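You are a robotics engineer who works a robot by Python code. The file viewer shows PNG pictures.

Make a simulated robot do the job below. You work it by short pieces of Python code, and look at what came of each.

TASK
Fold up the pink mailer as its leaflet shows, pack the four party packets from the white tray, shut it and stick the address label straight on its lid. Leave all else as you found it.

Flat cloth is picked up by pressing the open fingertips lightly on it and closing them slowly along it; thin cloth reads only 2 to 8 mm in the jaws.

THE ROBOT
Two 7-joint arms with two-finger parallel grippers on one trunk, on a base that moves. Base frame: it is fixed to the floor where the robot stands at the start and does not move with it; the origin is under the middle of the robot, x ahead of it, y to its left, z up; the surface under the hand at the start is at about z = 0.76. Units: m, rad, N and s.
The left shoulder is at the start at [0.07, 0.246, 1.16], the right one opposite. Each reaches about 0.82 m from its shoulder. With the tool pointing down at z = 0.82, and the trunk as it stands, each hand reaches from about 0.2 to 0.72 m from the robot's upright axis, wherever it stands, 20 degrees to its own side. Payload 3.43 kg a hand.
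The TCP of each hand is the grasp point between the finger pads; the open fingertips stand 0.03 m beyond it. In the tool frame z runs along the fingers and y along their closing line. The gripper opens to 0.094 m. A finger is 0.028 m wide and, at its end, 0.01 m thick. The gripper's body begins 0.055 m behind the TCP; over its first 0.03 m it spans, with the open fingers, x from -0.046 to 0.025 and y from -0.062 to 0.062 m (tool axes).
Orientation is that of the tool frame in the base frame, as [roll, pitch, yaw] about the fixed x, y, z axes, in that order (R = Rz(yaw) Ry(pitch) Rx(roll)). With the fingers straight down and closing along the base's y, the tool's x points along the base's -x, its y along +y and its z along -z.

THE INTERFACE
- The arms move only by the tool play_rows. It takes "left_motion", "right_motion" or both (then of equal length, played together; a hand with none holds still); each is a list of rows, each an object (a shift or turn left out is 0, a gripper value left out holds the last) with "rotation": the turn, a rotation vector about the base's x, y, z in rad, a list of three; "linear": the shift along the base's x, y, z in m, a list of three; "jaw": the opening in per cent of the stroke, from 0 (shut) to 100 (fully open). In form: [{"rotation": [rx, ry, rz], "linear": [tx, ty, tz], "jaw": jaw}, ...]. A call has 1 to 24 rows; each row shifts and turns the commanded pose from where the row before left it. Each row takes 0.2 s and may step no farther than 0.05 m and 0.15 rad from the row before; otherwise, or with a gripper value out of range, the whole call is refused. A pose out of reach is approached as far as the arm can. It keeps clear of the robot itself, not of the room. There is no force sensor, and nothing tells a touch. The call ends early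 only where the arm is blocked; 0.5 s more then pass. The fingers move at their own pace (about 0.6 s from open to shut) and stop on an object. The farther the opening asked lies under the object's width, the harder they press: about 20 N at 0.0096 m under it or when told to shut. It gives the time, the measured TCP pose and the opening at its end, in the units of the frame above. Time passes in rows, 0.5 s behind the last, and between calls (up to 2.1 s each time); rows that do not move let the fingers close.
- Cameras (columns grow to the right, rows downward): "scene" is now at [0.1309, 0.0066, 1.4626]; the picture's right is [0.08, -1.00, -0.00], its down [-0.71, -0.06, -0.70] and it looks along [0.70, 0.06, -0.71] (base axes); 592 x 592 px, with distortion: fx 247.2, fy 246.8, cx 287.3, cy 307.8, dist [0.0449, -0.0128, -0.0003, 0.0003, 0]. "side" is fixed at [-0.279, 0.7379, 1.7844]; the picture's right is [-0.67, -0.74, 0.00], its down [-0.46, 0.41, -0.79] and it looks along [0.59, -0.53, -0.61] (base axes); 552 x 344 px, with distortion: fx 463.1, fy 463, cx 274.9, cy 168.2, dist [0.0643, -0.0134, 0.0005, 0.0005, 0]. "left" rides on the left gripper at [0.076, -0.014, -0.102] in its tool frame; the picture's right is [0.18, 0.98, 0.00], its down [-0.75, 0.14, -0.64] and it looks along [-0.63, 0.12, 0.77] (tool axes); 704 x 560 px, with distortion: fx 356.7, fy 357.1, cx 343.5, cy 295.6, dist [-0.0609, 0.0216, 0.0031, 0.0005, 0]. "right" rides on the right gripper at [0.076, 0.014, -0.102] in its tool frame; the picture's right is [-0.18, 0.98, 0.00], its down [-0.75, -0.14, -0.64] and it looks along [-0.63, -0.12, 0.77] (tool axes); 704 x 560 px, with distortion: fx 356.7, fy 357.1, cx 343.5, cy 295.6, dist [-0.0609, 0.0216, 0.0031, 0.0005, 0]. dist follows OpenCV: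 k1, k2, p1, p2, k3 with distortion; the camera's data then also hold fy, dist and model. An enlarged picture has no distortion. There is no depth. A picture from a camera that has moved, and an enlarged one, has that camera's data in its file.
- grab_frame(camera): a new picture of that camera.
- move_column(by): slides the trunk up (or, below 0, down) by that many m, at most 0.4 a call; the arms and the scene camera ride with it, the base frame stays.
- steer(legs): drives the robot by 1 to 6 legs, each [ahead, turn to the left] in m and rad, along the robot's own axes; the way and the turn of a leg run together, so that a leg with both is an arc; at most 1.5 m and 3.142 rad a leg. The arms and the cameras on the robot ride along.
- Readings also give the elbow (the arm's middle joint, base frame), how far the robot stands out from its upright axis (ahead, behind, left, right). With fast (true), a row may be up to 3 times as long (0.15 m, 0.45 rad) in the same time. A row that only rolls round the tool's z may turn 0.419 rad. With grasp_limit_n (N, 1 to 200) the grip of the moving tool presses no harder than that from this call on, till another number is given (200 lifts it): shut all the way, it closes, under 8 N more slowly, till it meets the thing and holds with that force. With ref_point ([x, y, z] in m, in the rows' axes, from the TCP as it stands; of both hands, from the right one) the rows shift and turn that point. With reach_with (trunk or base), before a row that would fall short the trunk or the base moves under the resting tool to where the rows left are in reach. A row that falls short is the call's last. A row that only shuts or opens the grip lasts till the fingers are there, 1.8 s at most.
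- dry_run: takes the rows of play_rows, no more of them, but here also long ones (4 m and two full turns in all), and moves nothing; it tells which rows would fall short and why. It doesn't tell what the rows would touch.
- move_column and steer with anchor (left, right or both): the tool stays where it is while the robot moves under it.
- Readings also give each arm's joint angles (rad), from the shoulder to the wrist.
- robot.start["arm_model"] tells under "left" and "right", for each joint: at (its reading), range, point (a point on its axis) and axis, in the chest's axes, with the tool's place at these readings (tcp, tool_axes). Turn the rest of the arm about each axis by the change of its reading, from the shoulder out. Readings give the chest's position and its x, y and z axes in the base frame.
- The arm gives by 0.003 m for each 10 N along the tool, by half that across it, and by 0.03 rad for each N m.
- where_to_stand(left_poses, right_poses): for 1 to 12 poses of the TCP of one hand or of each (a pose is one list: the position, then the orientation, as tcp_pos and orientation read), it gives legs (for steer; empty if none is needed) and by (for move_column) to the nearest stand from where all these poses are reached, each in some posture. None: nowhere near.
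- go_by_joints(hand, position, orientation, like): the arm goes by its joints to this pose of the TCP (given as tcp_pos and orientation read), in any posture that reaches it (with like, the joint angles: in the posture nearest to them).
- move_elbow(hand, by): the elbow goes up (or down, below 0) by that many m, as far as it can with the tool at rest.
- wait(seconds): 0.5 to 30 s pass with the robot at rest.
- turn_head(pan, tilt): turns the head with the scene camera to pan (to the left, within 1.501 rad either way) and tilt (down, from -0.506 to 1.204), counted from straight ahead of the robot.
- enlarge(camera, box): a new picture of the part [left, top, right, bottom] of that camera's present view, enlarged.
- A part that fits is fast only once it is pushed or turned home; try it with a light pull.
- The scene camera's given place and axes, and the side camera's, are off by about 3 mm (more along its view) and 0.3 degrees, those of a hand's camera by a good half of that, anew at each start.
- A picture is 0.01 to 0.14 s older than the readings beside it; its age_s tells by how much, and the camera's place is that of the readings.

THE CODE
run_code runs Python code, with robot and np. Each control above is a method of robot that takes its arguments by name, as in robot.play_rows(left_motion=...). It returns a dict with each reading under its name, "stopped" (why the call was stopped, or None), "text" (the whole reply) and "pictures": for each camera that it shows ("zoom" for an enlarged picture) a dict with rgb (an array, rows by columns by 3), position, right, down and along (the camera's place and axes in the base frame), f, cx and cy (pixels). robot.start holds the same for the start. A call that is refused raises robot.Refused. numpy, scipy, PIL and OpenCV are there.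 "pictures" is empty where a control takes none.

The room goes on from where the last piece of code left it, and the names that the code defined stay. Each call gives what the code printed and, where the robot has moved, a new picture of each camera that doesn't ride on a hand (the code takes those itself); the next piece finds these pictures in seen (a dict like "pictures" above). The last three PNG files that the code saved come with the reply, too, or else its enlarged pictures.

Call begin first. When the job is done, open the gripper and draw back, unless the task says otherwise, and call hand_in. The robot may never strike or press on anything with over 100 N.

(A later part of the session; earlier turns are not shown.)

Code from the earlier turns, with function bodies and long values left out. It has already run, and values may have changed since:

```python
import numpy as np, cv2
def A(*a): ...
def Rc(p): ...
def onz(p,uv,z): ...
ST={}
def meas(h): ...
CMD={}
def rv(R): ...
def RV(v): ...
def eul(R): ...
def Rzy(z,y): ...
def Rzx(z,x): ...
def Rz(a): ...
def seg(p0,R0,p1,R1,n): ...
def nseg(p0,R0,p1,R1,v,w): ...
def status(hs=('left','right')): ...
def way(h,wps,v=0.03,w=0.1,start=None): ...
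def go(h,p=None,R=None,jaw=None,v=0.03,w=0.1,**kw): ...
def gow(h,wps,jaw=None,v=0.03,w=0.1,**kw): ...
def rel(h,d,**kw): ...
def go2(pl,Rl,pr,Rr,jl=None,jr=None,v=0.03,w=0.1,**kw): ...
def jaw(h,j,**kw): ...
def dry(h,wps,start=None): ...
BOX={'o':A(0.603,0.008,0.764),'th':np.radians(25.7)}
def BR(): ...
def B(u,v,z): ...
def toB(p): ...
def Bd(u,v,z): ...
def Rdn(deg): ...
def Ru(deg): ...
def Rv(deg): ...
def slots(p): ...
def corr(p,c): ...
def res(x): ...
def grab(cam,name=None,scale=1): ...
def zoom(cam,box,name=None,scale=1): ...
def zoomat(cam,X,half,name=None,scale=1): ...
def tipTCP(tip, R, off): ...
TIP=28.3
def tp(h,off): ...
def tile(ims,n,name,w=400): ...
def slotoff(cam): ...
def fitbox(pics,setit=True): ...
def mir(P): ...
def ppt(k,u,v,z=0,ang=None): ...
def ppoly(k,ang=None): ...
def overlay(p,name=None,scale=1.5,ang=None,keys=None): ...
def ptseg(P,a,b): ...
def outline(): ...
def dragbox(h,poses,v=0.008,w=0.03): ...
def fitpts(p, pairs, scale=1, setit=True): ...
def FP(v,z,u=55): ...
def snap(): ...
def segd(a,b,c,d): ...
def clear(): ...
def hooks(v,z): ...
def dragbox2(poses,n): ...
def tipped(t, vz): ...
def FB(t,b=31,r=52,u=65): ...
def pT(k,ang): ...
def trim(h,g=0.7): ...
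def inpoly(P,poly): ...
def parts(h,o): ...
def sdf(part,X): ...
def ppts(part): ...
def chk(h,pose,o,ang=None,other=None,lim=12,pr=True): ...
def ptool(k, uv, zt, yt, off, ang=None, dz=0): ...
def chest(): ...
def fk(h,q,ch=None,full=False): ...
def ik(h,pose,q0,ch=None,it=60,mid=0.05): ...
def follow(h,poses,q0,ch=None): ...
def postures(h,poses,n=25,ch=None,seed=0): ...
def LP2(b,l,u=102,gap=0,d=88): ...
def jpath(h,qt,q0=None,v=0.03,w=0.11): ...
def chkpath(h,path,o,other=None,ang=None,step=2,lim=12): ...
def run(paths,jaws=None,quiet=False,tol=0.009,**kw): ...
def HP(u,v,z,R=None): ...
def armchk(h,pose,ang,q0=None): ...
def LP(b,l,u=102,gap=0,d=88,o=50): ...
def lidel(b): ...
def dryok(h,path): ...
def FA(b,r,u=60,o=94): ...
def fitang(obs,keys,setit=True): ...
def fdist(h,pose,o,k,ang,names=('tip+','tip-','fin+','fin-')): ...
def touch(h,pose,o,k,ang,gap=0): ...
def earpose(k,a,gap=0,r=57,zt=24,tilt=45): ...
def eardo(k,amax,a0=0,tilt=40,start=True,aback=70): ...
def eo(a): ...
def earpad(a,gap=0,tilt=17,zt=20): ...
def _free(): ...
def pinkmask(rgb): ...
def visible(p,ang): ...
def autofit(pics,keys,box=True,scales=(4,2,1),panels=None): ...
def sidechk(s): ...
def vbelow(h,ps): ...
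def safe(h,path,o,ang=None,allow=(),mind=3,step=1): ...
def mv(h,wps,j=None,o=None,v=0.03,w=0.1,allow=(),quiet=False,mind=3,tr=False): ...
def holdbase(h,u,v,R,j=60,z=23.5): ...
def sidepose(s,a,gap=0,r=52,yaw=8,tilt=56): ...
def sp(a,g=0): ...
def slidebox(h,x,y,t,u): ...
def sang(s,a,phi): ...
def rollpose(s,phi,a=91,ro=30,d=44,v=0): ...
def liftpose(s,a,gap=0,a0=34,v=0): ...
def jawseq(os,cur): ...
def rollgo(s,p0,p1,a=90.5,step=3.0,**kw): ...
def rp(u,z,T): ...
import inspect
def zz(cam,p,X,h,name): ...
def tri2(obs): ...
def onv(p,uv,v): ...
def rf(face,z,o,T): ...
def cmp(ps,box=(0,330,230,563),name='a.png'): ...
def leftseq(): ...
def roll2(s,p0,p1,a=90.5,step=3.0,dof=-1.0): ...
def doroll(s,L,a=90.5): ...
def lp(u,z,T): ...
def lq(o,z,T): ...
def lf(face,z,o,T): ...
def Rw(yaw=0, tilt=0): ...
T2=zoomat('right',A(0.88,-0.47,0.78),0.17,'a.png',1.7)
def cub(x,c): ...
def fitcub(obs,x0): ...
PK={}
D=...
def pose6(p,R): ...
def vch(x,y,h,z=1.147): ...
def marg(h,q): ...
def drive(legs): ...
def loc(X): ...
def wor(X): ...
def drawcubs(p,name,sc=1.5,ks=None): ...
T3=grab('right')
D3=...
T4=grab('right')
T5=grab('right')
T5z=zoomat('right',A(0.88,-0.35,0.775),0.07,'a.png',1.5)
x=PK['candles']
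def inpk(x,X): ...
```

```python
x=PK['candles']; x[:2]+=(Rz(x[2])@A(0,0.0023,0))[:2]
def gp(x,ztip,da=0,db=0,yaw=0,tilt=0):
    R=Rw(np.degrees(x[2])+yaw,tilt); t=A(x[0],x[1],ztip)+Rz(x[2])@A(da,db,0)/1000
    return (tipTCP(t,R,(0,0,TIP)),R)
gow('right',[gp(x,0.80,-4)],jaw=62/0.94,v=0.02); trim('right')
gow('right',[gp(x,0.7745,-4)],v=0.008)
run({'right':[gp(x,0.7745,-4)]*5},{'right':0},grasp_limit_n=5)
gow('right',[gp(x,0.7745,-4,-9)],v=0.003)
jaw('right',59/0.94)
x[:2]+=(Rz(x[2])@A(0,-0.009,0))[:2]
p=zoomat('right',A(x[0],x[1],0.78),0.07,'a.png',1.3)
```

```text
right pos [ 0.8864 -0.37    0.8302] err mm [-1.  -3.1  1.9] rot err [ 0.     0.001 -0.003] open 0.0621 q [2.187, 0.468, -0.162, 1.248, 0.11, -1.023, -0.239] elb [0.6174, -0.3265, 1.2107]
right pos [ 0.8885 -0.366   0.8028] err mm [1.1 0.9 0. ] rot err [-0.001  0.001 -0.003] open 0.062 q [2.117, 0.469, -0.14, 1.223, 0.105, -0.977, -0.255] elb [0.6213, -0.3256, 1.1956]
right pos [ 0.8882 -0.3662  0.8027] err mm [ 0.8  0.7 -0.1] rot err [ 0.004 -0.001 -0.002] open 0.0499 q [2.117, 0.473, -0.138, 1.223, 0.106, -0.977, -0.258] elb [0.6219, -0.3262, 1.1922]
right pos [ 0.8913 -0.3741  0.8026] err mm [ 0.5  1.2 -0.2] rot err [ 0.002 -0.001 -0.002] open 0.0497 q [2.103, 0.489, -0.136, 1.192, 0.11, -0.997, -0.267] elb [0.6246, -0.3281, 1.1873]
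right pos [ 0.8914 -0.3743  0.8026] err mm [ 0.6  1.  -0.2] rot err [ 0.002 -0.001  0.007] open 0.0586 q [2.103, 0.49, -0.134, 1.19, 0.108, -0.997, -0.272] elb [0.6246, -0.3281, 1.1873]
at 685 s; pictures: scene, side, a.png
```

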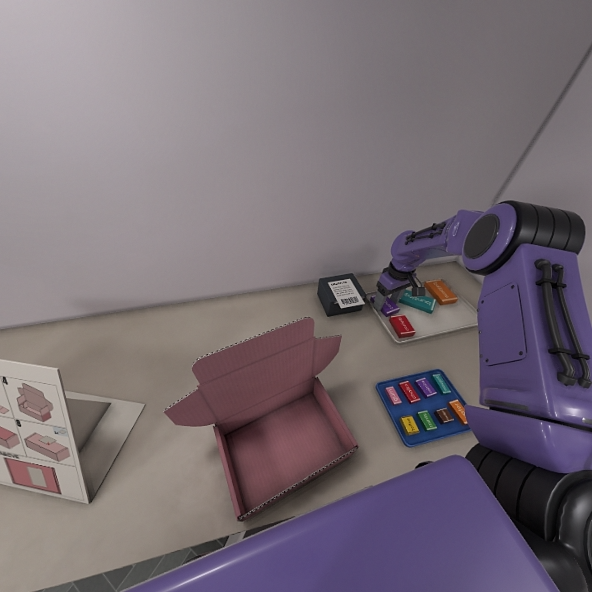

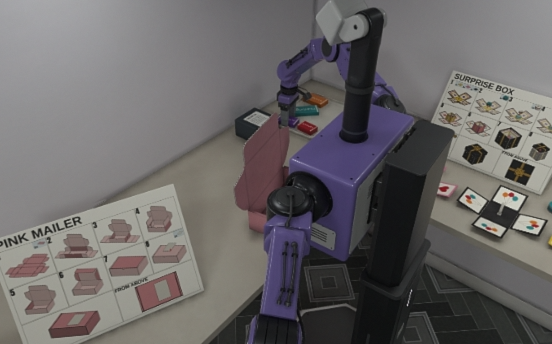

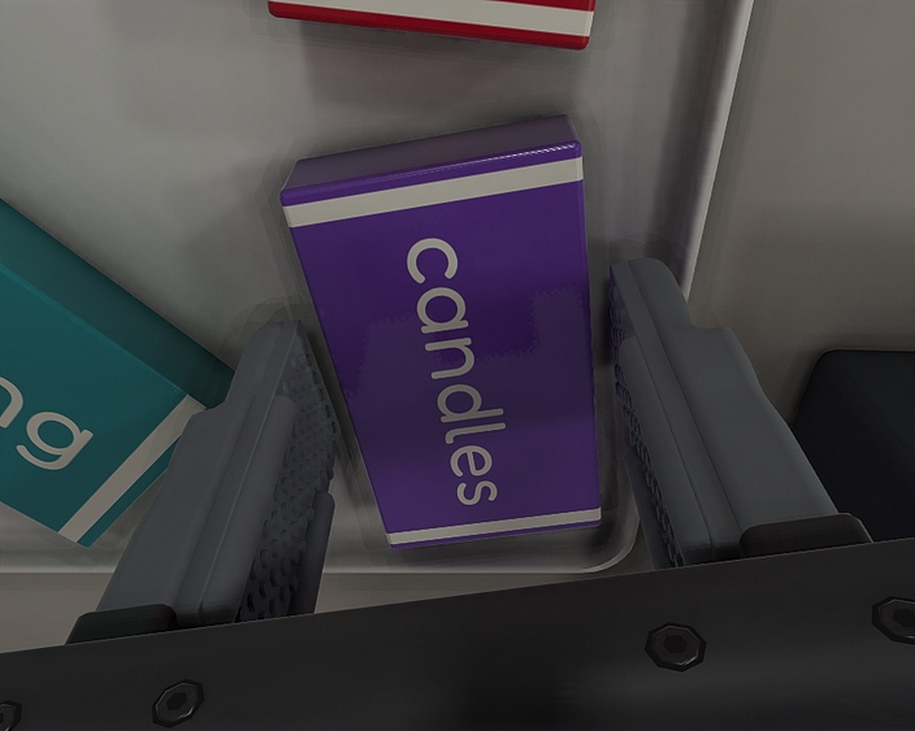

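```python
gow('right',[gp(x,0.7683,-1)],v=0.003)
run({'right':[gp(x,0.7683,-1)]*5},{'right':0},grasp_limit_n=12)
HELD={'dz':meas('right')[0][2]-0.765,'da':inpk(x,meas('right')[0])[0]}; print(HELD)
gow('right',[gp(x,0.78,-1)],v=0.005,quiet=True); gow('right',[gp(x,0.87,-1)],v=0.025)
p=grab('right','a.png',1.2)
CARRY=(A(0.73,-0.37,0.93),Rw(22,0))
gow('right',[CARRY]); drive([[-0.195,0]])
mv('right',[(B(170,-40,160),Rdn(0)),(B(0,10,150),Rdn(0))],tr=True)
ps=zoomat('scene',B(0,0,60),0.18); pr=grab('right'); autofit([ps,pr],['front','back','lid']); overlay(pr,'b.png',1.4); print(ST['right_opening'])
```

```text
right pos [ 0.8912 -0.3743  0.8014] err mm [-2.4 -0.2  4.8] rot err [ 0.009 -0.     0.007] open 0.0587 q [2.086, 0.496, -0.124, 1.169, 0.115, -1.009, -0.274] elb [0.6222, -0.3318, 1.1853]
right pos [ 0.8928 -0.3715  0.8017] err mm [-0.8  2.6  5.1] rot err [0.014 0.    0.007] open 0.0491 q [2.082, 0.497, -0.119, 1.164, 0.119, -1.012, -0.274] elb [0.624, -0.3328, 1.183]
{'dz': np.float64(0.036699999999999955), 'da': np.float64(-0.7)}
right pos [ 0.894  -0.3746  0.8961] err mm [ 0.4 -0.5 -2.2] rot err [ 0.003  0.002 -0.002] open 0.0491 q [2.311, 0.459, -0.187, 1.223, 0.145, -1.192, -0.19] elb [0.5994, -0.3289, 1.2349]
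right pos [ 0.73   -0.368   0.9291] err mm [ 0.   2.  -0.9] rot err [ 0.003  0.002 -0.003] open 0.0491 q [2.885, 0.339, -0.464, 2.009, -0.017, -0.89, -0.269] elb [0.4807, -0.33, 1.3387]
stopped None [0.0468, -0.0726, 0.236] [0.0483, -0.0722, 1.0867] R [0.5387, -0.4168, 0.9279] L [-0.0512, 0.3813, 0.5406]
n 14 tcp range [  -0. -107.  150.] [356.  10. 164.] {}
right pos [ 0.5129 -0.0134  0.9153] err mm [0.5 1.8 1.5] rot err [-0.001 -0.001  0.006] open 0.0491 q [2.611, -0.213, 0.407, 1.772, 0.202, -0.941, 0.586] elb [0.3154, -0.1881, 1.3127]
box [ 0.5039 -0.0202] 22.32 {'front': 88.5, 'back': 88.4, 'lid': -2.8} n 541 med 1.09
0.0491
at 698 s; pictures: scene, side, a.png, b.png
```

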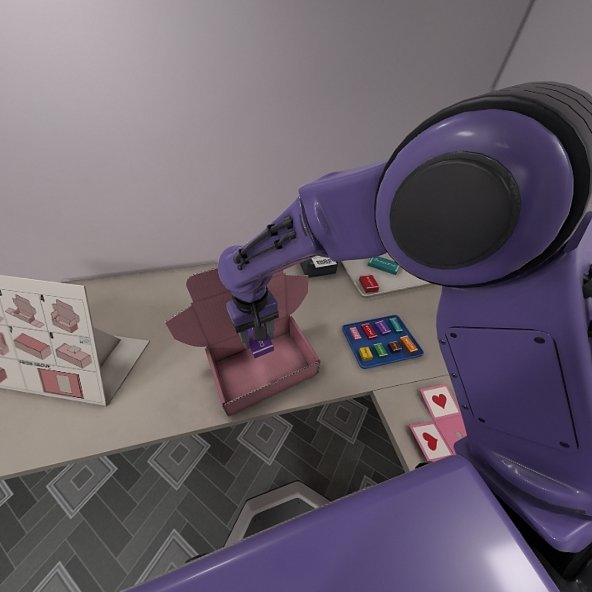

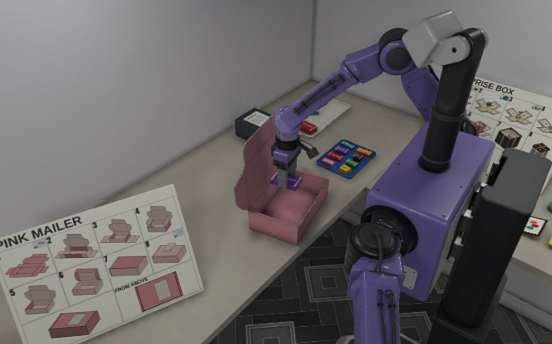

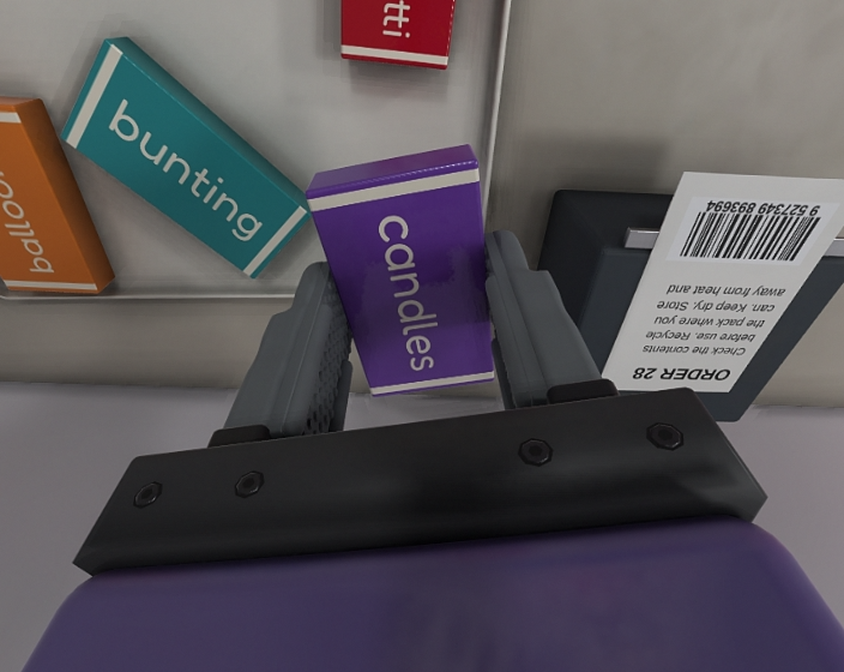

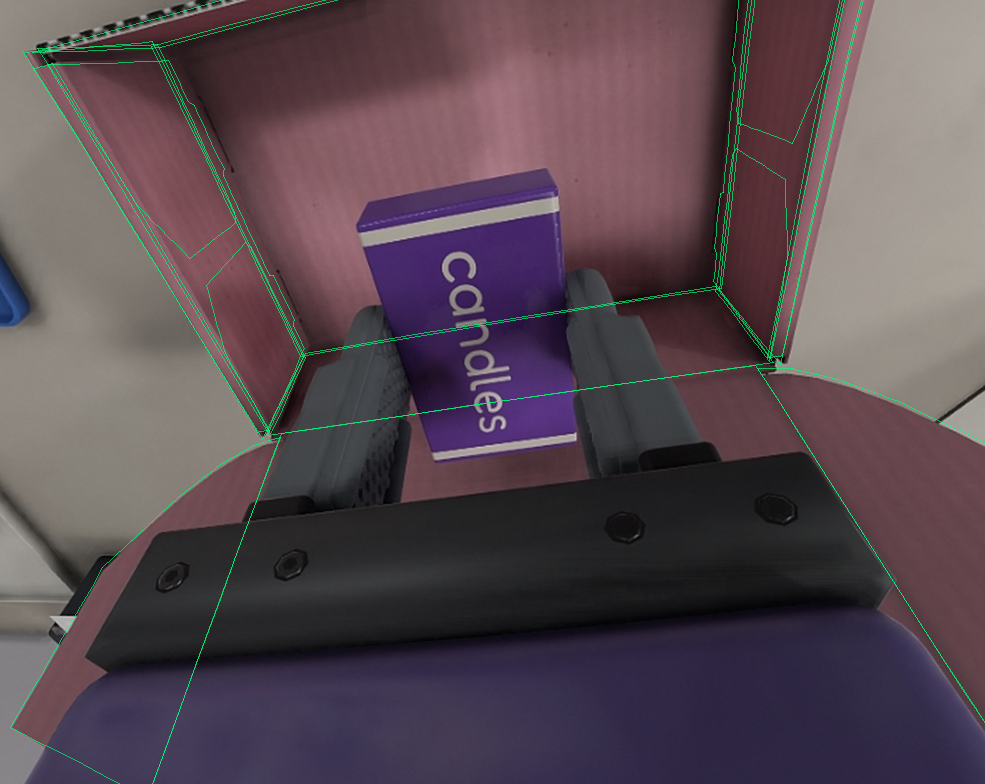

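```python
def place(u,v,R,dz,w,up=135):
    mv('right',[(B(u,v,up),R),(B(u,v,dz+12),R)],v=0.02,o=w,mind=1.5,quiet=True); trim('right')
    go('right',B(u,v,dz+0.3),v=0.004)
    run({'right':[CMD['right']]*3},{'right':(w+5)/0.94},grasp_limit_n=200)
    go('right',B(u,v,dz+22),v=0.008,quiet=True); go('right',B(u,v-5,up),v=0.03,quiet=True)
place(0,27,Rdn(0),HELD['dz']*1000,49.5)
pr=grab('right','a.png',1.3)
```

```text
n 7 tcp range [-1. 19. 49.] [ -0.  27. 143.] {'motor/lid': (6.6, 6)}
right pos [ 0.5292 -0.0101  0.8008] err mm [ 0.3 -0.2 -0. ] rot err [-0.001 -0.    -0.   ] open 0.0491 q [2.276, -0.23, 0.37, 1.658, -0.054, -0.717, 0.642] elb [0.379, -0.168, 1.247]
right pos [ 0.5291 -0.0099  0.8005] err mm [ 0.2 -0.  -0.3] rot err [ 0.    -0.002 -0.   ] open 0.054 q [2.278, -0.232, 0.368, 1.66, -0.056, -0.714, 0.642] elb [0.379, -0.168, 1.247]
at 704 s; pictures: scene, side, a.png
```

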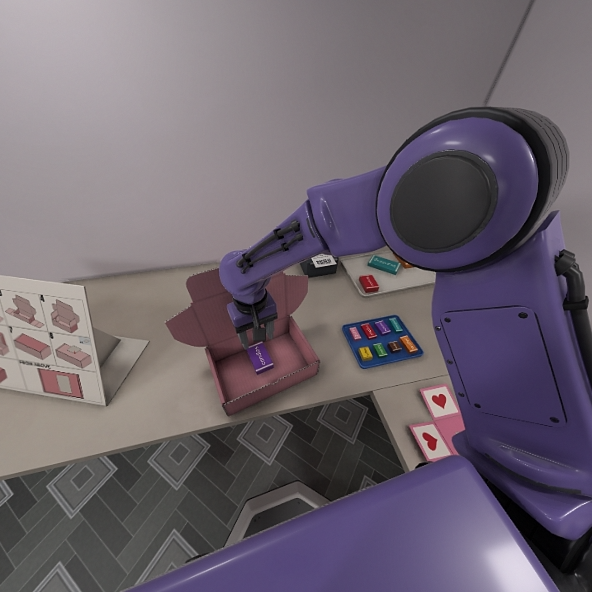

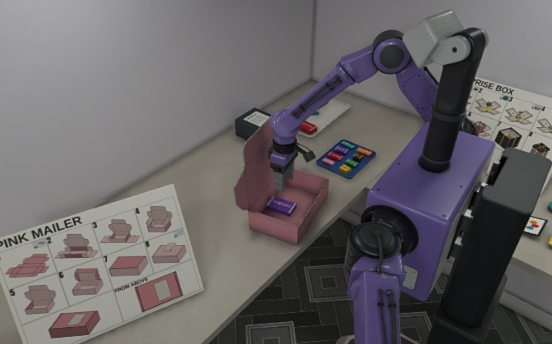

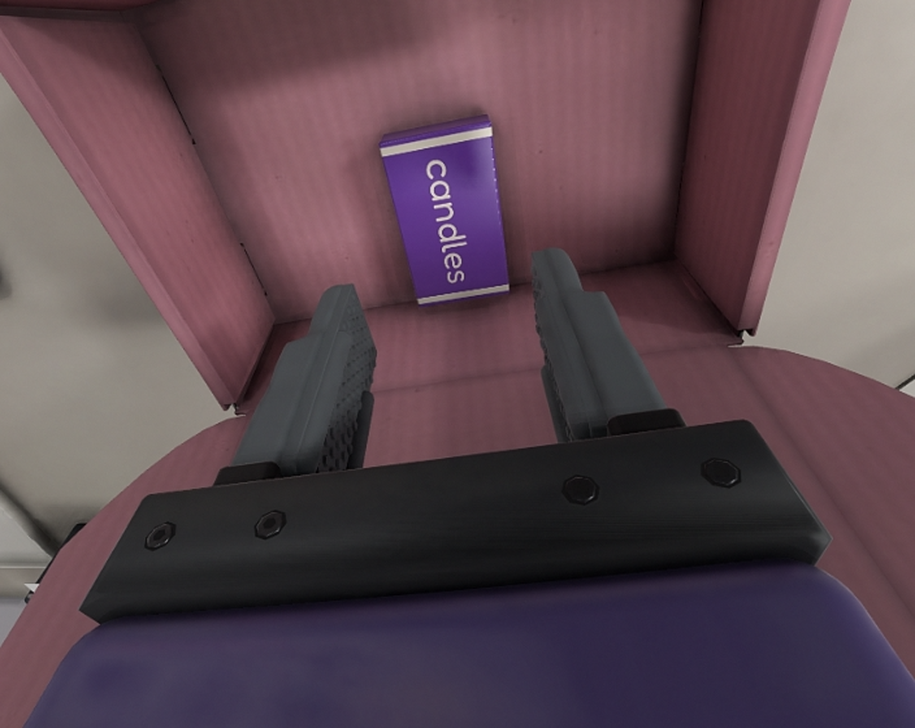

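```python
def totray():
    mv('right',[(B(0,-10,160),Rdn(0)),(B(170,-40,160),Rdn(0)),(A(0.54,-0.417,0.93),Rw(22,0))],quiet=True)
    drive([[0.195,0]])
def tobox(R=None):
    gow('right',[CARRY],quiet=True); drive([[-0.195,0]])
    mv('right',[(B(170,-40,160),Rdn(0)),(B(0,-5,150),Rdn(0))],tr=True,quiet=True)
    ps=zoomat('scene',B(0,0,60),0.18); pr=grab('right'); autofit([ps,pr],['front','back','lid']); print('opening',ST['right_opening']); return pr
totray()
x=PK['confetti']
gow('right',[gp(x,0.86,0,0,90)],jaw=80/0.94); trim('right')
gow('right',[gp(x,0.83,0,0,90)],v=0.015); trim('right')
p=grab('right'); drawcubs(p,'a.png',1.7,['confetti','bunting'])
```

```text
n 16 tcp range [  -0. -117.  147.] [381.   6. 166.] {}
stopped None [0.2367, -0.0298, 0.231] [0.2369, -0.0273, 1.0884] R [0.7269, -0.3711, 0.9293] L [0.1373, 0.4269, 0.5399]
right pos [ 0.8032 -0.3942  0.8883] err mm [2.4 0.2 0. ] rot err [ 0.003  0.005 -0.003] open 0.0801 q [2.714, 0.867, -0.108, 1.669, -0.552, -1.175, -1.114] elb [0.5131, -0.4434, 1.245]
right pos [ 0.8016 -0.3941  0.8579] err mm [ 0.8  0.3 -0.4] rot err [ 0.003 -0.003 -0.002] open 0.0801 q [2.649, 0.883, -0.105, 1.679, -0.607, -1.084, -1.124] elb [0.5257, -0.4429, 1.2326]
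at 714 s; pictures: scene, side, a.png
```

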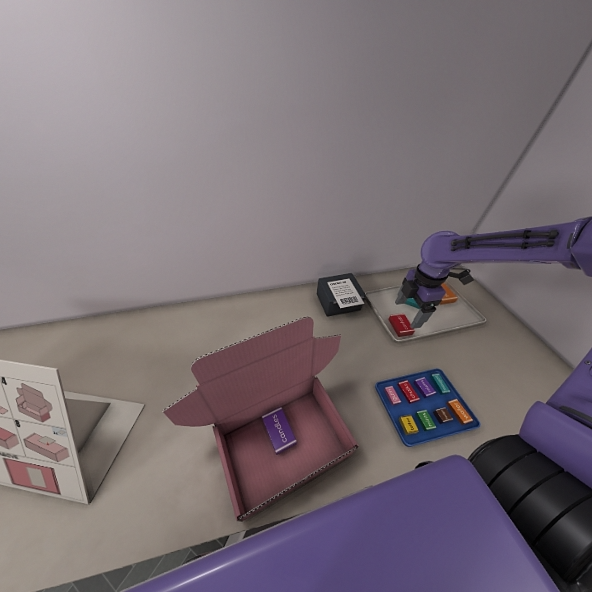

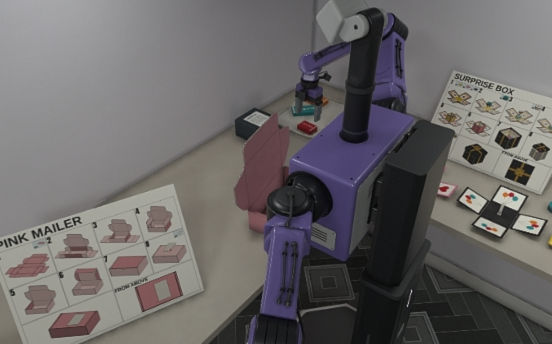

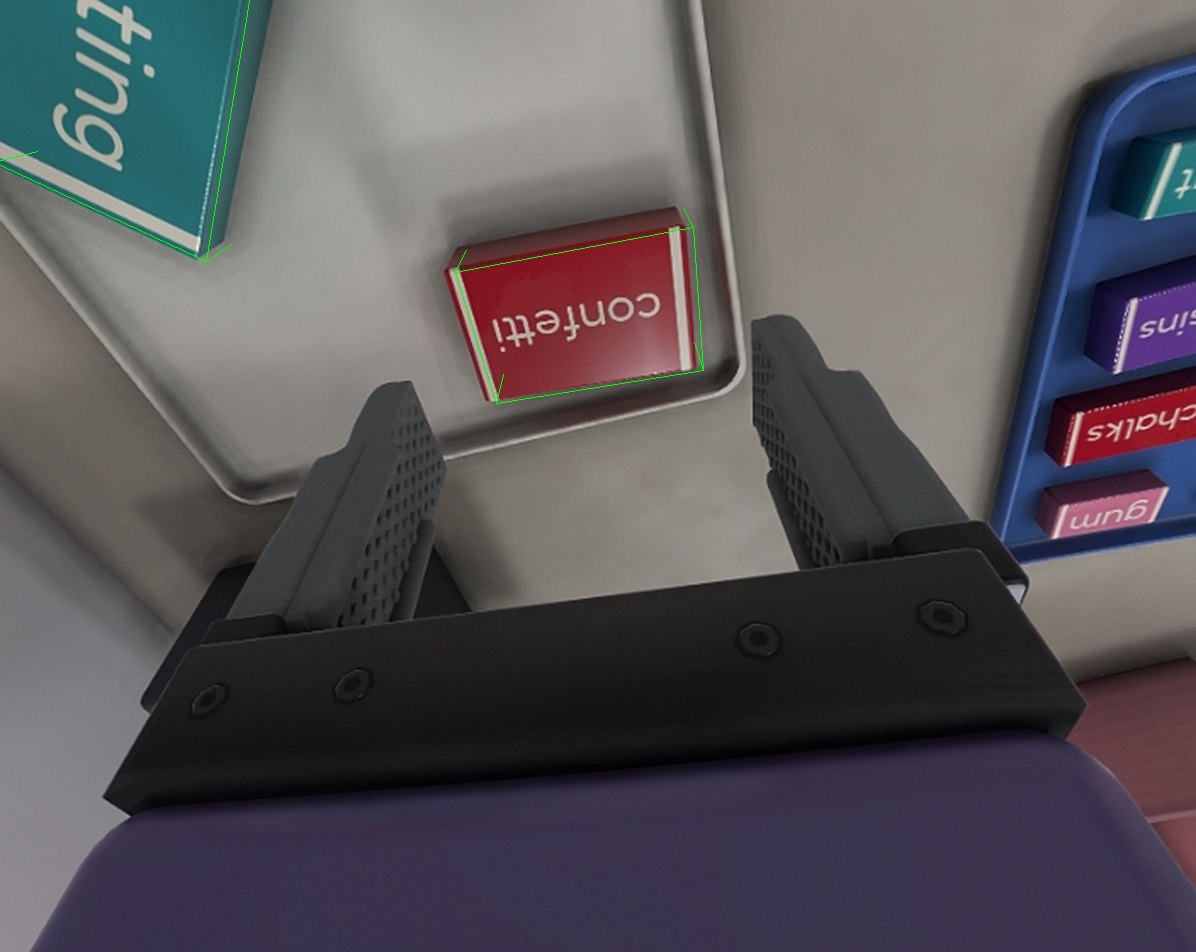

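```python
x[0]+=0.0012; x[1]-=0.001
gow('right',[gp(x,0.795,0,0,90)],v=0.012,quiet=True); trim('right')
gow('right',[gp(x,0.775,0,0,90)],v=0.005)
assert abs(meas('right')[0][2]-CMD['right'][0][2])<0.003
run({'right':[gp(x,0.775,0,0,90)]*5},{'right':0},grasp_limit_n=12)
HELD={'dz':meas('right')[0][2]-0.765}; W_=ST['right_opening']*1000; assert 62<W_<72
gow('right',[gp(x,0.787,0,0,90)],v=0.005,quiet=True); gow('right',[gp(x,0.87,0,0,90)],v=0.025,quiet=True)
pr=tobox(); overlay(pr,'a.png',1.4)
```

```text
right pos [ 0.8015 -0.3955  0.8027] err mm [-0.5 -0.1 -0.6] rot err [-0.004 -0.002  0.005] open 0.0801 q [2.466, 0.913, -0.033, 1.632, -0.684, -0.972, -1.145] elb [0.5443, -0.4421, 1.2077]
right pos [ 0.8016 -0.3953  0.8027] err mm [-0.4  0.1 -0.6] rot err [-0.004 -0.002  0.005] open 0.0684 q [2.466, 0.913, -0.033, 1.632, -0.686, -0.972, -1.147] elb [0.5457, -0.4412, 1.204]
stopped None [0.05, -0.0734, 0.234] [0.0485, -0.0708, 1.0862] R [0.5413, -0.4163, 0.9291] L [-0.0484, 0.3828, 0.5386]
n 14 tcp range [   0. -106.  150.] [354.  -5. 165.] {}
box [ 0.5037 -0.0203] 22.34 {'front': 89.0, 'back': 89.5, 'lid': -3.6} n 528 med 1.03
opening 0.0684
at 730 s; pictures: scene, side, a.png
```

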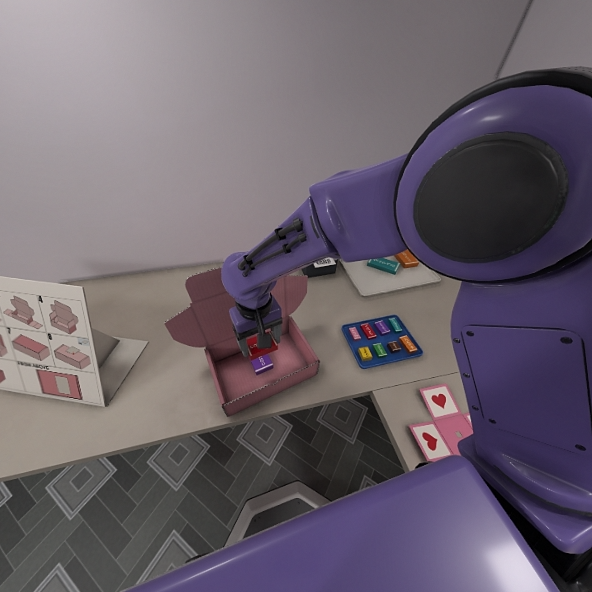

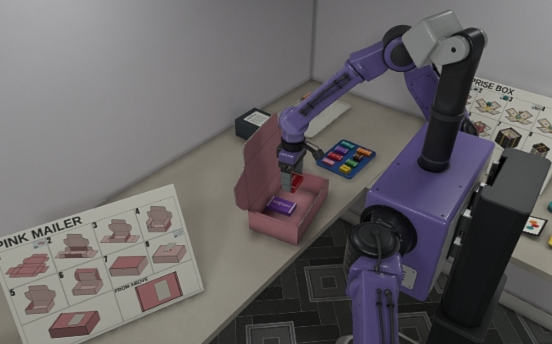

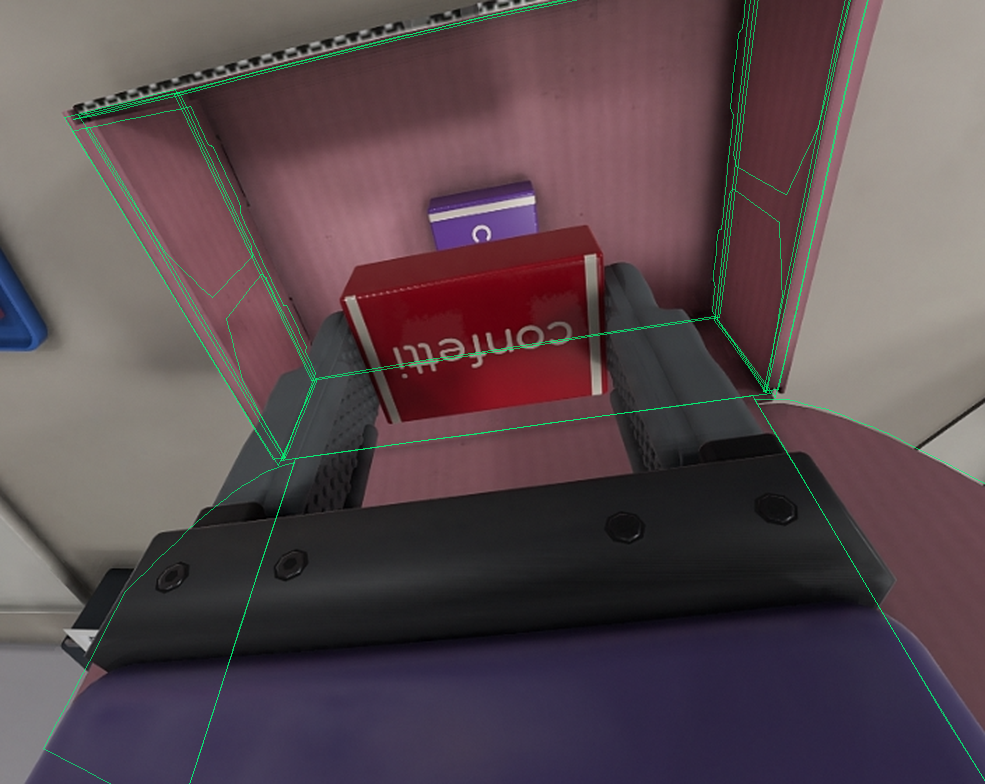

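```python
a=toB(onz(pr,A(432,197)/1.4,BOX['o'][2])[0]); b=toB(onz(pr,A(531,181)/1.4,BOX['o'][2])[0]); print(a,b)
uc=(a[0]+b[0])/2; vc=min(a[1],b[1])-4-22.3; print(uc,vc); assert -46<vc<-35
place(0,vc,Rdn(0),HELD['dz']*1000,W_)
mv('right',[(B(0,5,150),Rdn(0))],quiet=True)
pr=grab('right','a.png',1.4)
```

```text
[ 22.6025 -13.9603   0.    ] [-25.7773 -12.5687   0.    ]
-1.5874182025040966 -40.260325554539875
n 7 tcp range [  0. -40.  50.] [  0. -23. 142.] {}
right pos [ 0.4662 -0.0349  0.8018] err mm [-0.3  0.7 -0. ] rot err [-0.     0.001  0.001] open 0.0684 q [2.433, -0.271, 0.4, 1.937, -0.01, -0.536, 0.585] elb [0.3488, -0.166, 1.2786]
right pos [ 0.4662 -0.0348  0.8016] err mm [-0.3  0.8 -0.2] rot err [0.    0.    0.001] open 0.0734 q [2.431, -0.271, 0.4, 1.936, -0.012, -0.534, 0.585] elb [0.3497, -0.163, 1.2792]
n 2 tcp range [  0. -20. 143.] [  0.   5. 150.] {}
at 737 s; pictures: scene, side, a.png
```

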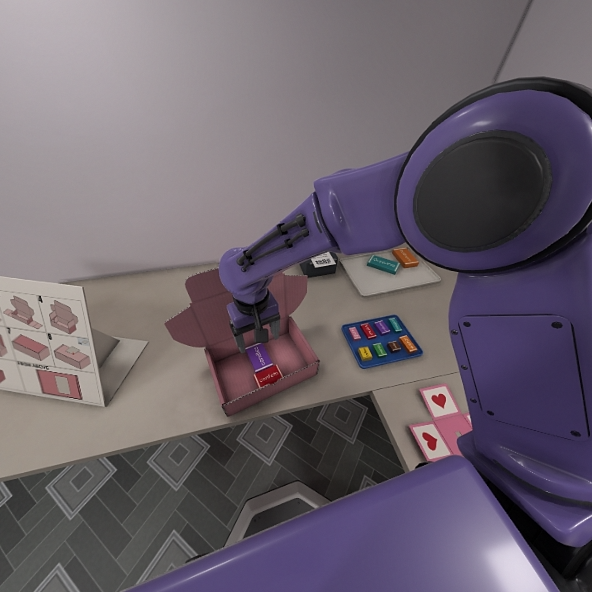

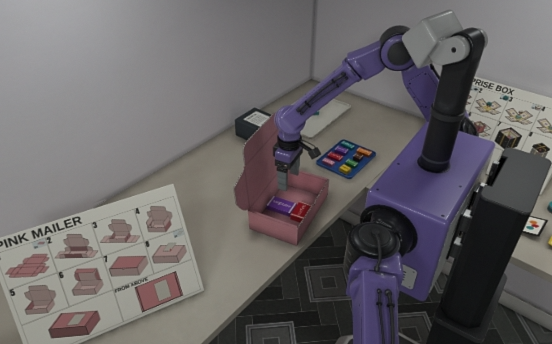

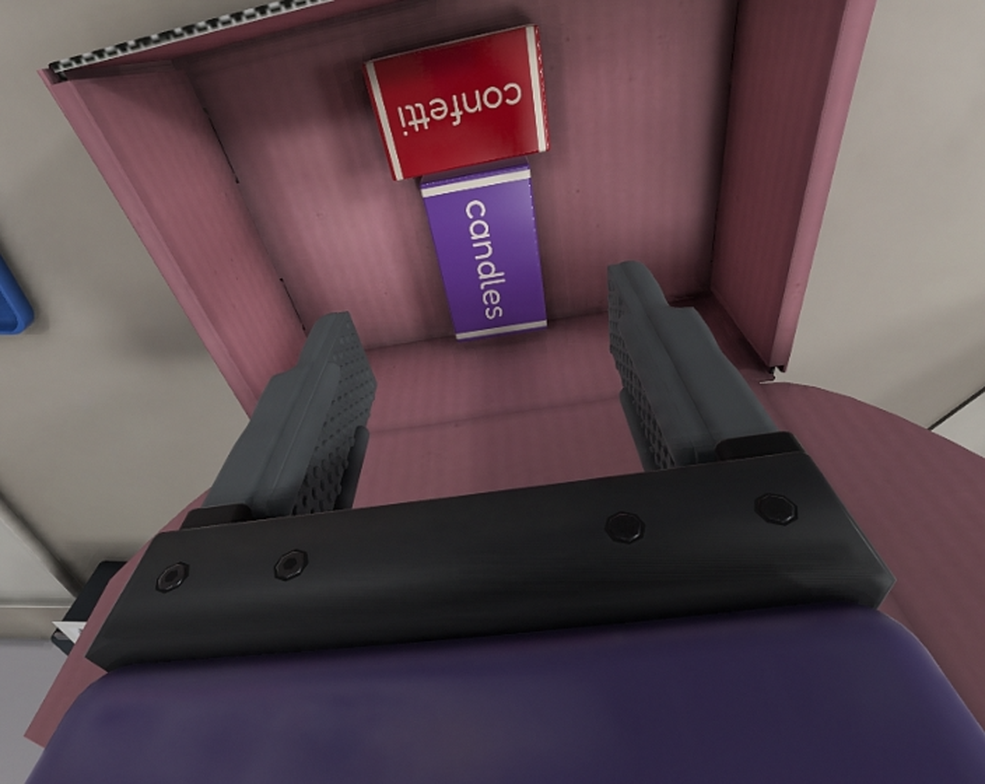

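```python
for uv in [(365,61),(539,24),(549,150),(392,180)]: print('conf',toB(onz(pr,A(*uv)/1.4,BOX['o'][2]+0.0205)[0]).round(1))
for uv in [(421,183),(531,165),(547,328),(456,341)]: print('cand',toB(onz(pr,A(*uv)/1.4,BOX['o'][2]+0.017)[0]).round(1))
totray()
x=PK['bunting']
gow('right',[gp(x,0.87,-25),gp(x,0.835,0)],jaw=70/0.94); trim('right')
p=grab('right'); drawcubs(p,'a.png',1.7,['balloons','bunting'])
```

```text
conf [ 33.8 -61.1  20.5]
conf [-34.  -60.2  20.5]
conf [-33.1 -15.6  20.5]
conf [ 36.2 -16.1  20.5]
cand [ 24.5 -11.6  17. ]
cand [-25.  -10.1  17. ]
cand [-23.3  73.4  17. ]
cand [26.7 72.5 17. ]
n 15 tcp range [  -0. -117.  160.] [381. -10. 166.] {}
stopped None [0.2346, -0.0275, 0.234] [0.2361, -0.0286, 1.0859] R [0.7282, -0.3721, 0.9306] L [0.1402, 0.4262, 0.5413]
right pos [ 0.9019 -0.4828  0.8627] err mm [-1.6 -0.5 -0.6] rot err [0.004 0.003 0.004] open 0.0695 q [2.091, 0.775, 0.094, 0.867, -0.096, -1.368, -0.813] elb [0.5989, -0.4004, 1.1607]
at 745 s; pictures: scene, side, a.png
```

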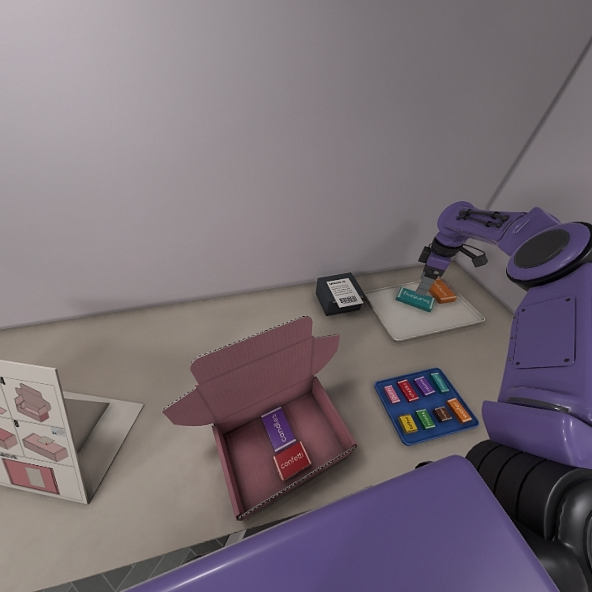

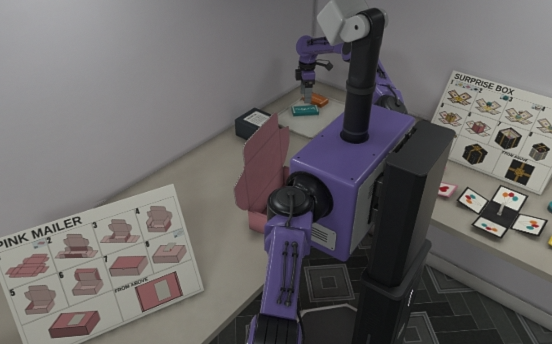

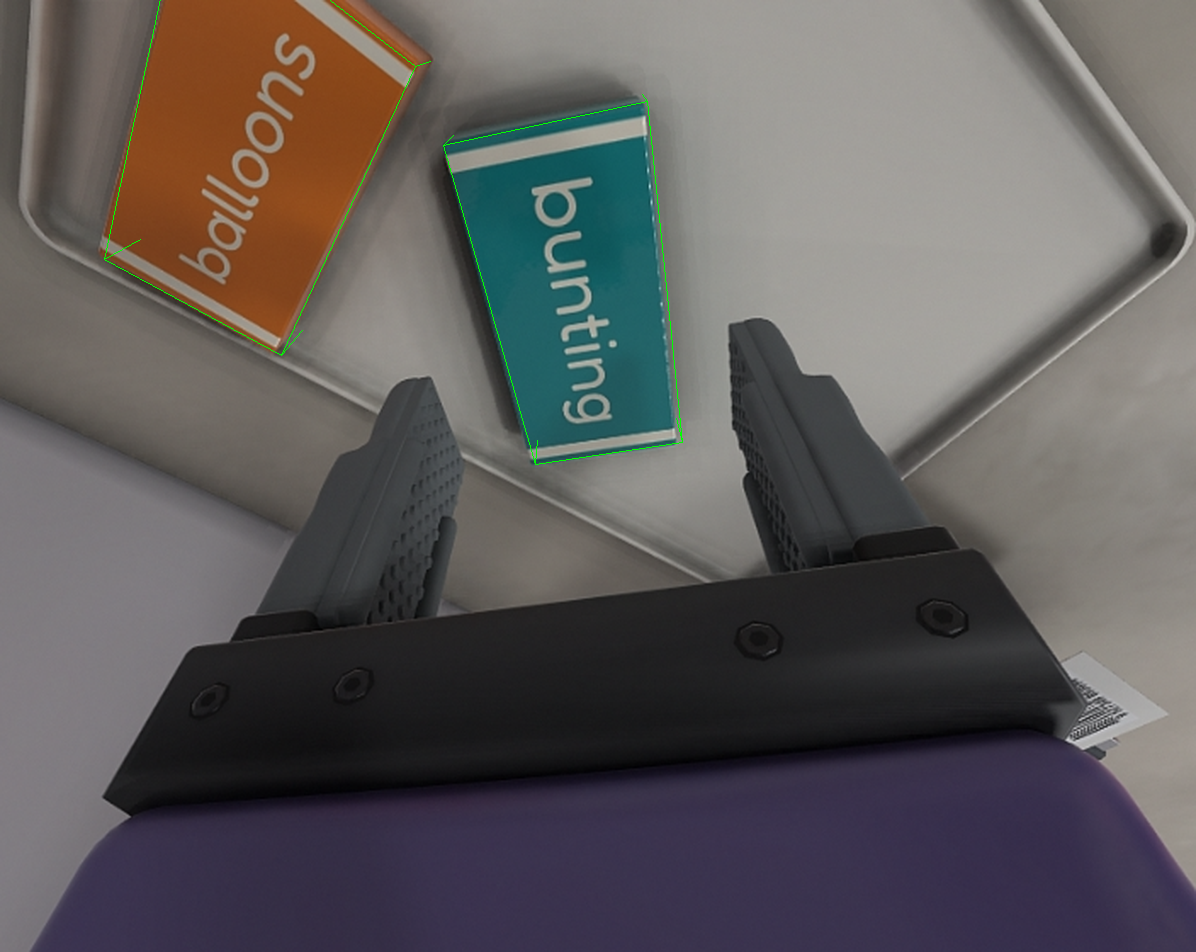

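```python
gow('right',[gp(x,0.792)],v=0.012,quiet=True); trim('right')
gow('right',[gp(x,0.7705)],v=0.005)
assert abs(meas('right')[0][2]-CMD['right'][0][2])<0.003
run({'right':[gp(x,0.7705)]*5},{'right':0},grasp_limit_n=14)
HELD={'dz':meas('right')[0][2]-0.765}; W_=ST['right_opening']*1000; assert 50<W_<60
gow('right',[gp(x,0.785)],v=0.005,quiet=True); gow('right',[gp(x,0.86,-15)],v=0.025,quiet=True)
pr=tobox()
mv('right',[(B(-66.5,14,135),Rdn(0)),(B(-66.5,14,75),Rdn(0))],o=W_,v=0.02,mind=1.5,tr=True)
pr=grab('right'); overlay(pr,'a.png',1.4)
```

```text
right pos [ 0.9022 -0.4832  0.7983] err mm [-1.3 -0.9 -0.5] rot err [-0.005 -0.005  0.   ] open 0.0695 q [1.909, 0.766, 0.141, 0.815, -0.091, -1.234, -0.88] elb [0.6103, -0.3968, 1.1341]
right pos [ 0.9025 -0.4828  0.7981] err mm [-1.  -0.5 -0.7] rot err [-0.004 -0.005  0.   ] open 0.0537 q [1.906, 0.764, 0.143, 0.813, -0.087, -1.236, -0.881] elb [0.6103, -0.3968, 1.1341]
stopped None [0.0422, -0.0751, 0.234] [0.0446, -0.0731, 1.0871] R [0.5391, -0.4148, 0.9283] L [-0.0511, 0.3828, 0.5402]
n 14 tcp range [   0. -108.  150.] [352.  -5. 164.] {}
box [ 0.5036 -0.0203] 22.5 {'front': 89.3, 'back': 89.3, 'lid': -3.7} n 558 med 1.19
opening 0.0537
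n 7 tcp range [-66.   0.  75.] [-17.  14. 145.] {'fin+/sL': (7.8, 6), 'fin+/iL': (7.7, 6)}
right pos [0.4911 0.0468 0.8403] err mm [0.  0.3 1.5] rot err [-0.002 -0.001  0.001] open 0.0537 q [2.334, -0.251, 0.552, 1.627, -0.131, -0.857, 0.89] elb [0.3645, -0.1619, 1.2585]
at 762 s; pictures: scene, side, a.png
```

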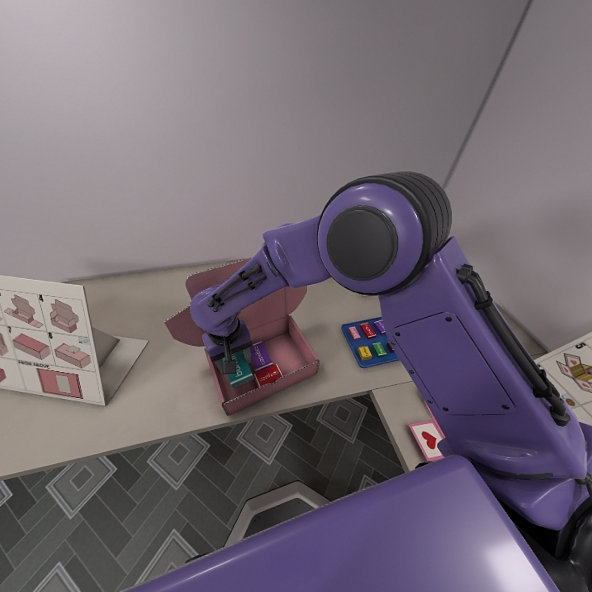

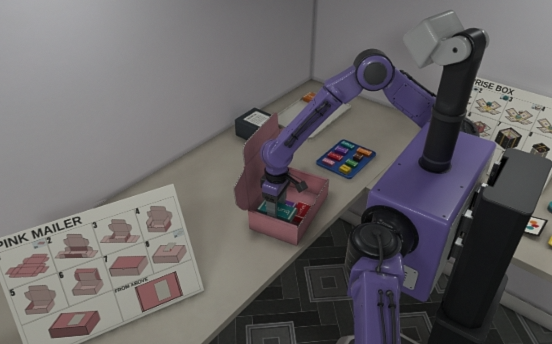

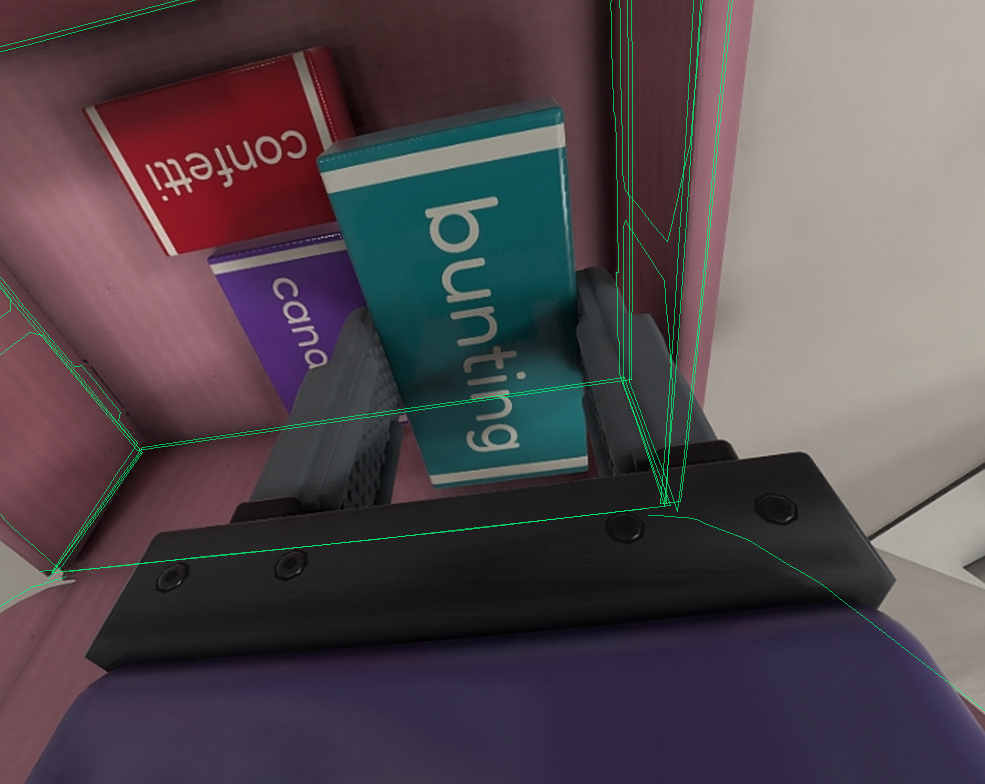

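```python
zt=meas('right')[0][2]-HELD['dz']+0.0165
a=toB(onz(pr,A(318,48)/1.4,BOX['o'][2]+0.0205)[0]); b=toB(onz(pr,A(317,157)/1.4,zt)[0]); c=toB(onz(pr,A(586,474)/1.4,zt)[0]); print(a,b,c)
assert a[0]-b[0]>2 and c[1]<76
def place2(u,v,R,dz,w,up=135):
    mv('right',[(B(u,v,dz+24),R)],v=0.012,o=w,mind=1.5,quiet=True); trim('right')
    go('right',B(u,v,dz+14),v=0.004); assert abs(meas('right')[0][2]-CMD['right'][0][2])<0.003
    go('right',B(u,v,dz+0.3),v=0.004); assert abs(meas('right')[0][2]-CMD['right'][0][2])<0.003
    run({'right':[CMD['right']]*3},{'right':(w+4.5)/0.94},grasp_limit_n=200)
    go('right',B(u,v,dz+24),v=0.008,quiet=True); go('right',B(u*0.93,v-5,up),v=0.03,quiet=True)
place2(-66.5,14,Rdn(0),HELD['dz']*1000,55)
mv('right',[(B(0,5,150),Rdn(0))],quiet=True)
pr=grab('right','a.png',1.4)
```

```text
[-37.6778 -60.7738  20.5   ] [-40.902  -41.533   59.8588] [-94.3061  71.1725  59.8588]
n 2 tcp range [-67.  14.  57.] [-66.  14.  67.] {'fin+/sL': (7.0, 0), 'fin+/iL': (7.0, 0)}
right pos [0.4922 0.0454 0.811 ] err mm [ 1.1 -1.1  0.1] rot err [-0.001 -0.     0.   ] open 0.0537 q [2.246, -0.244, 0.548, 1.611, -0.241, -0.808, 0.939] elb [0.3764, -0.1607, 1.2415]
right pos [0.4908 0.0463 0.7977] err mm [-0.3 -0.2  0.5] rot err [-0.001 -0.     0.   ] open 0.0537 q [2.203, -0.241, 0.548, 1.593, -0.291, -0.796, 0.963] elb [0.3831, -0.1605, 1.2331]
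right pos [0.4905 0.0467 0.7975] err mm [-0.6  0.2  0.3] rot err [-0.001 -0.     0.   ] open 0.0598 q [2.201, -0.243, 0.55, 1.593, -0.291, -0.796, 0.965] elb [0.3854, -0.1601, 1.2285]
n 3 tcp range [-41.   5. 140.] [  0.   8. 150.] {}
at 770 s; pictures: scene, side, a.png
```

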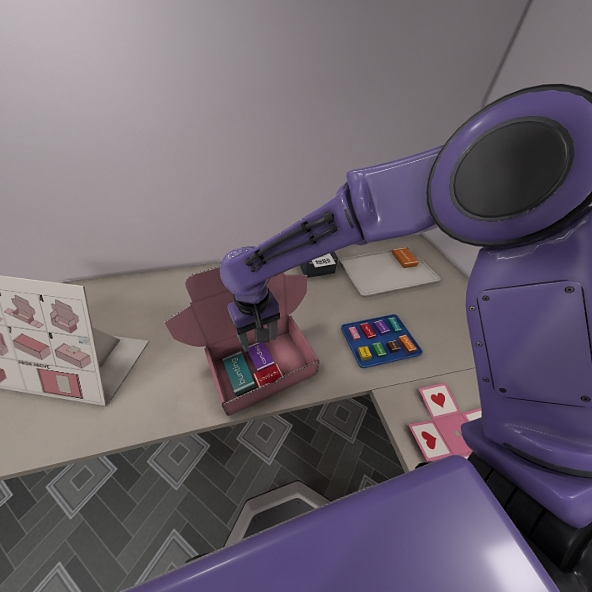

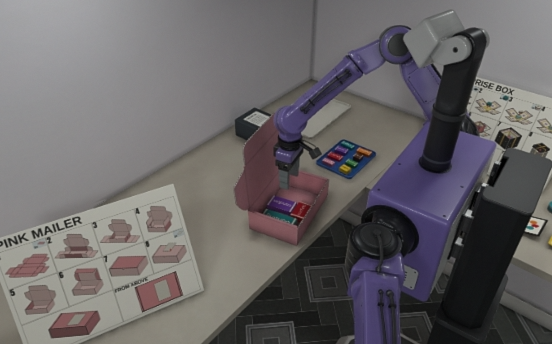

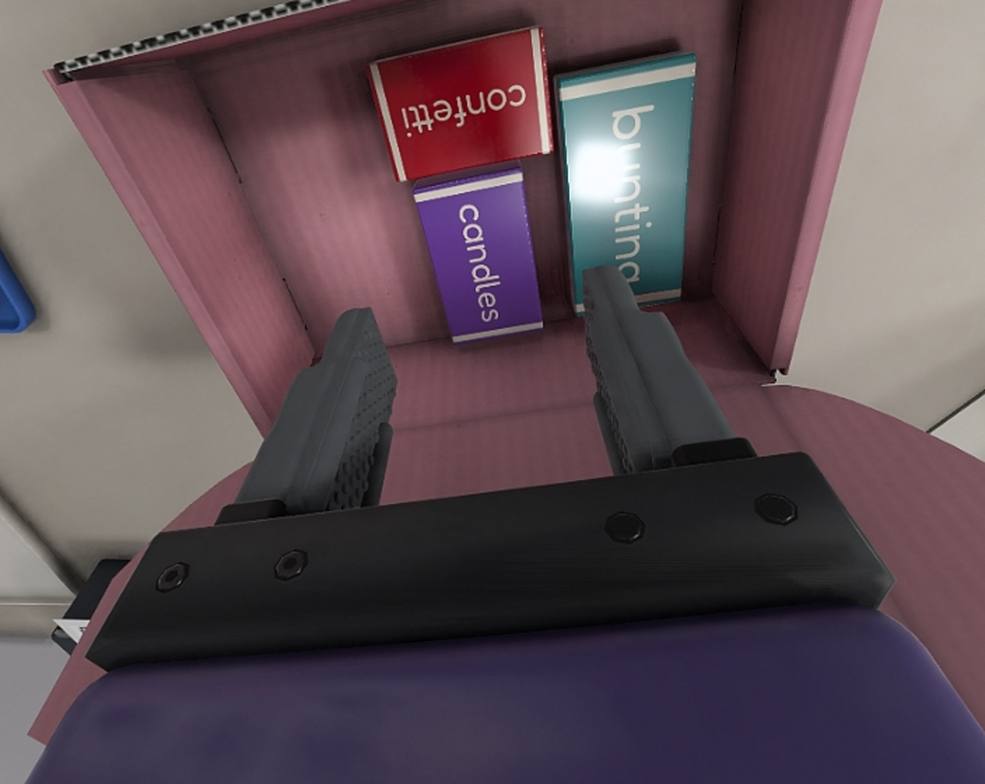

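```python
for uv in [(414,188),(523,169),(543,330),(453,343)]: print('cand',toB(onz(pr,A(*uv)/1.4,BOX['o'][2]+0.017)[0]).round(1))
mv('right',[(B(50,24,130),Rdn(0)),(B(50,24,60),Rdn(0))],j=0,mind=1.5,tr=True)
go('right',B(50,24,35),v=0.008); ow=ST['right_opening']*1000
go('right',B(21.5+10+ow/2,24,35),v=0.004)
go('right',B(45,24,40),v=0.008,quiet=True); go('right',B(30,10,135),quiet=True)
mv('right',[(B(0,5,150),Rdn(0))],j=75,quiet=True)
pr=grab('right','a.png',1.4)
```

```text
cand [ 29.  -11.6  17. ]
cand [-20.3 -10.7  17. ]
cand [-20.4  72.3  17. ]
cand [29.1 71.6 17. ]
n 5 tcp range [25. 14. 60.] [ 50.  24. 140.] {}
right pos [ 0.5444 -0.0591  0.825 ] err mm [-0.5 -1.8  1.2] rot err [ 0.003  0.    -0.001] open 0.0 q [2.288, 0.04, 0.438, 1.74, -0.358, -0.798, 0.777] elb [0.401, -0.2419, 1.2596]
right pos [ 0.5452 -0.0566  0.797 ] err mm [ 0.3  0.7 -1.8] rot err [ 0.001  0.    -0.   ] open 0.0 q [2.218, 0.024, 0.429, 1.712, -0.41, -0.75, 0.791] elb [0.4096, -0.232, 1.2393]
right pos [ 0.5384 -0.0408  0.7976] err mm [ 0.6 -0.6 -1.2] rot err [ 0.001  0.    -0.   ] open 0.0 q [2.213, -0.017, 0.449, 1.696, -0.391, -0.754, 0.817] elb [0.4046, -0.2214, 1.239]
n 2 tcp range [  0.   5. 143.] [ 15.   7. 150.] {}
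at 777 s; pictures: scene, side, a.png
```

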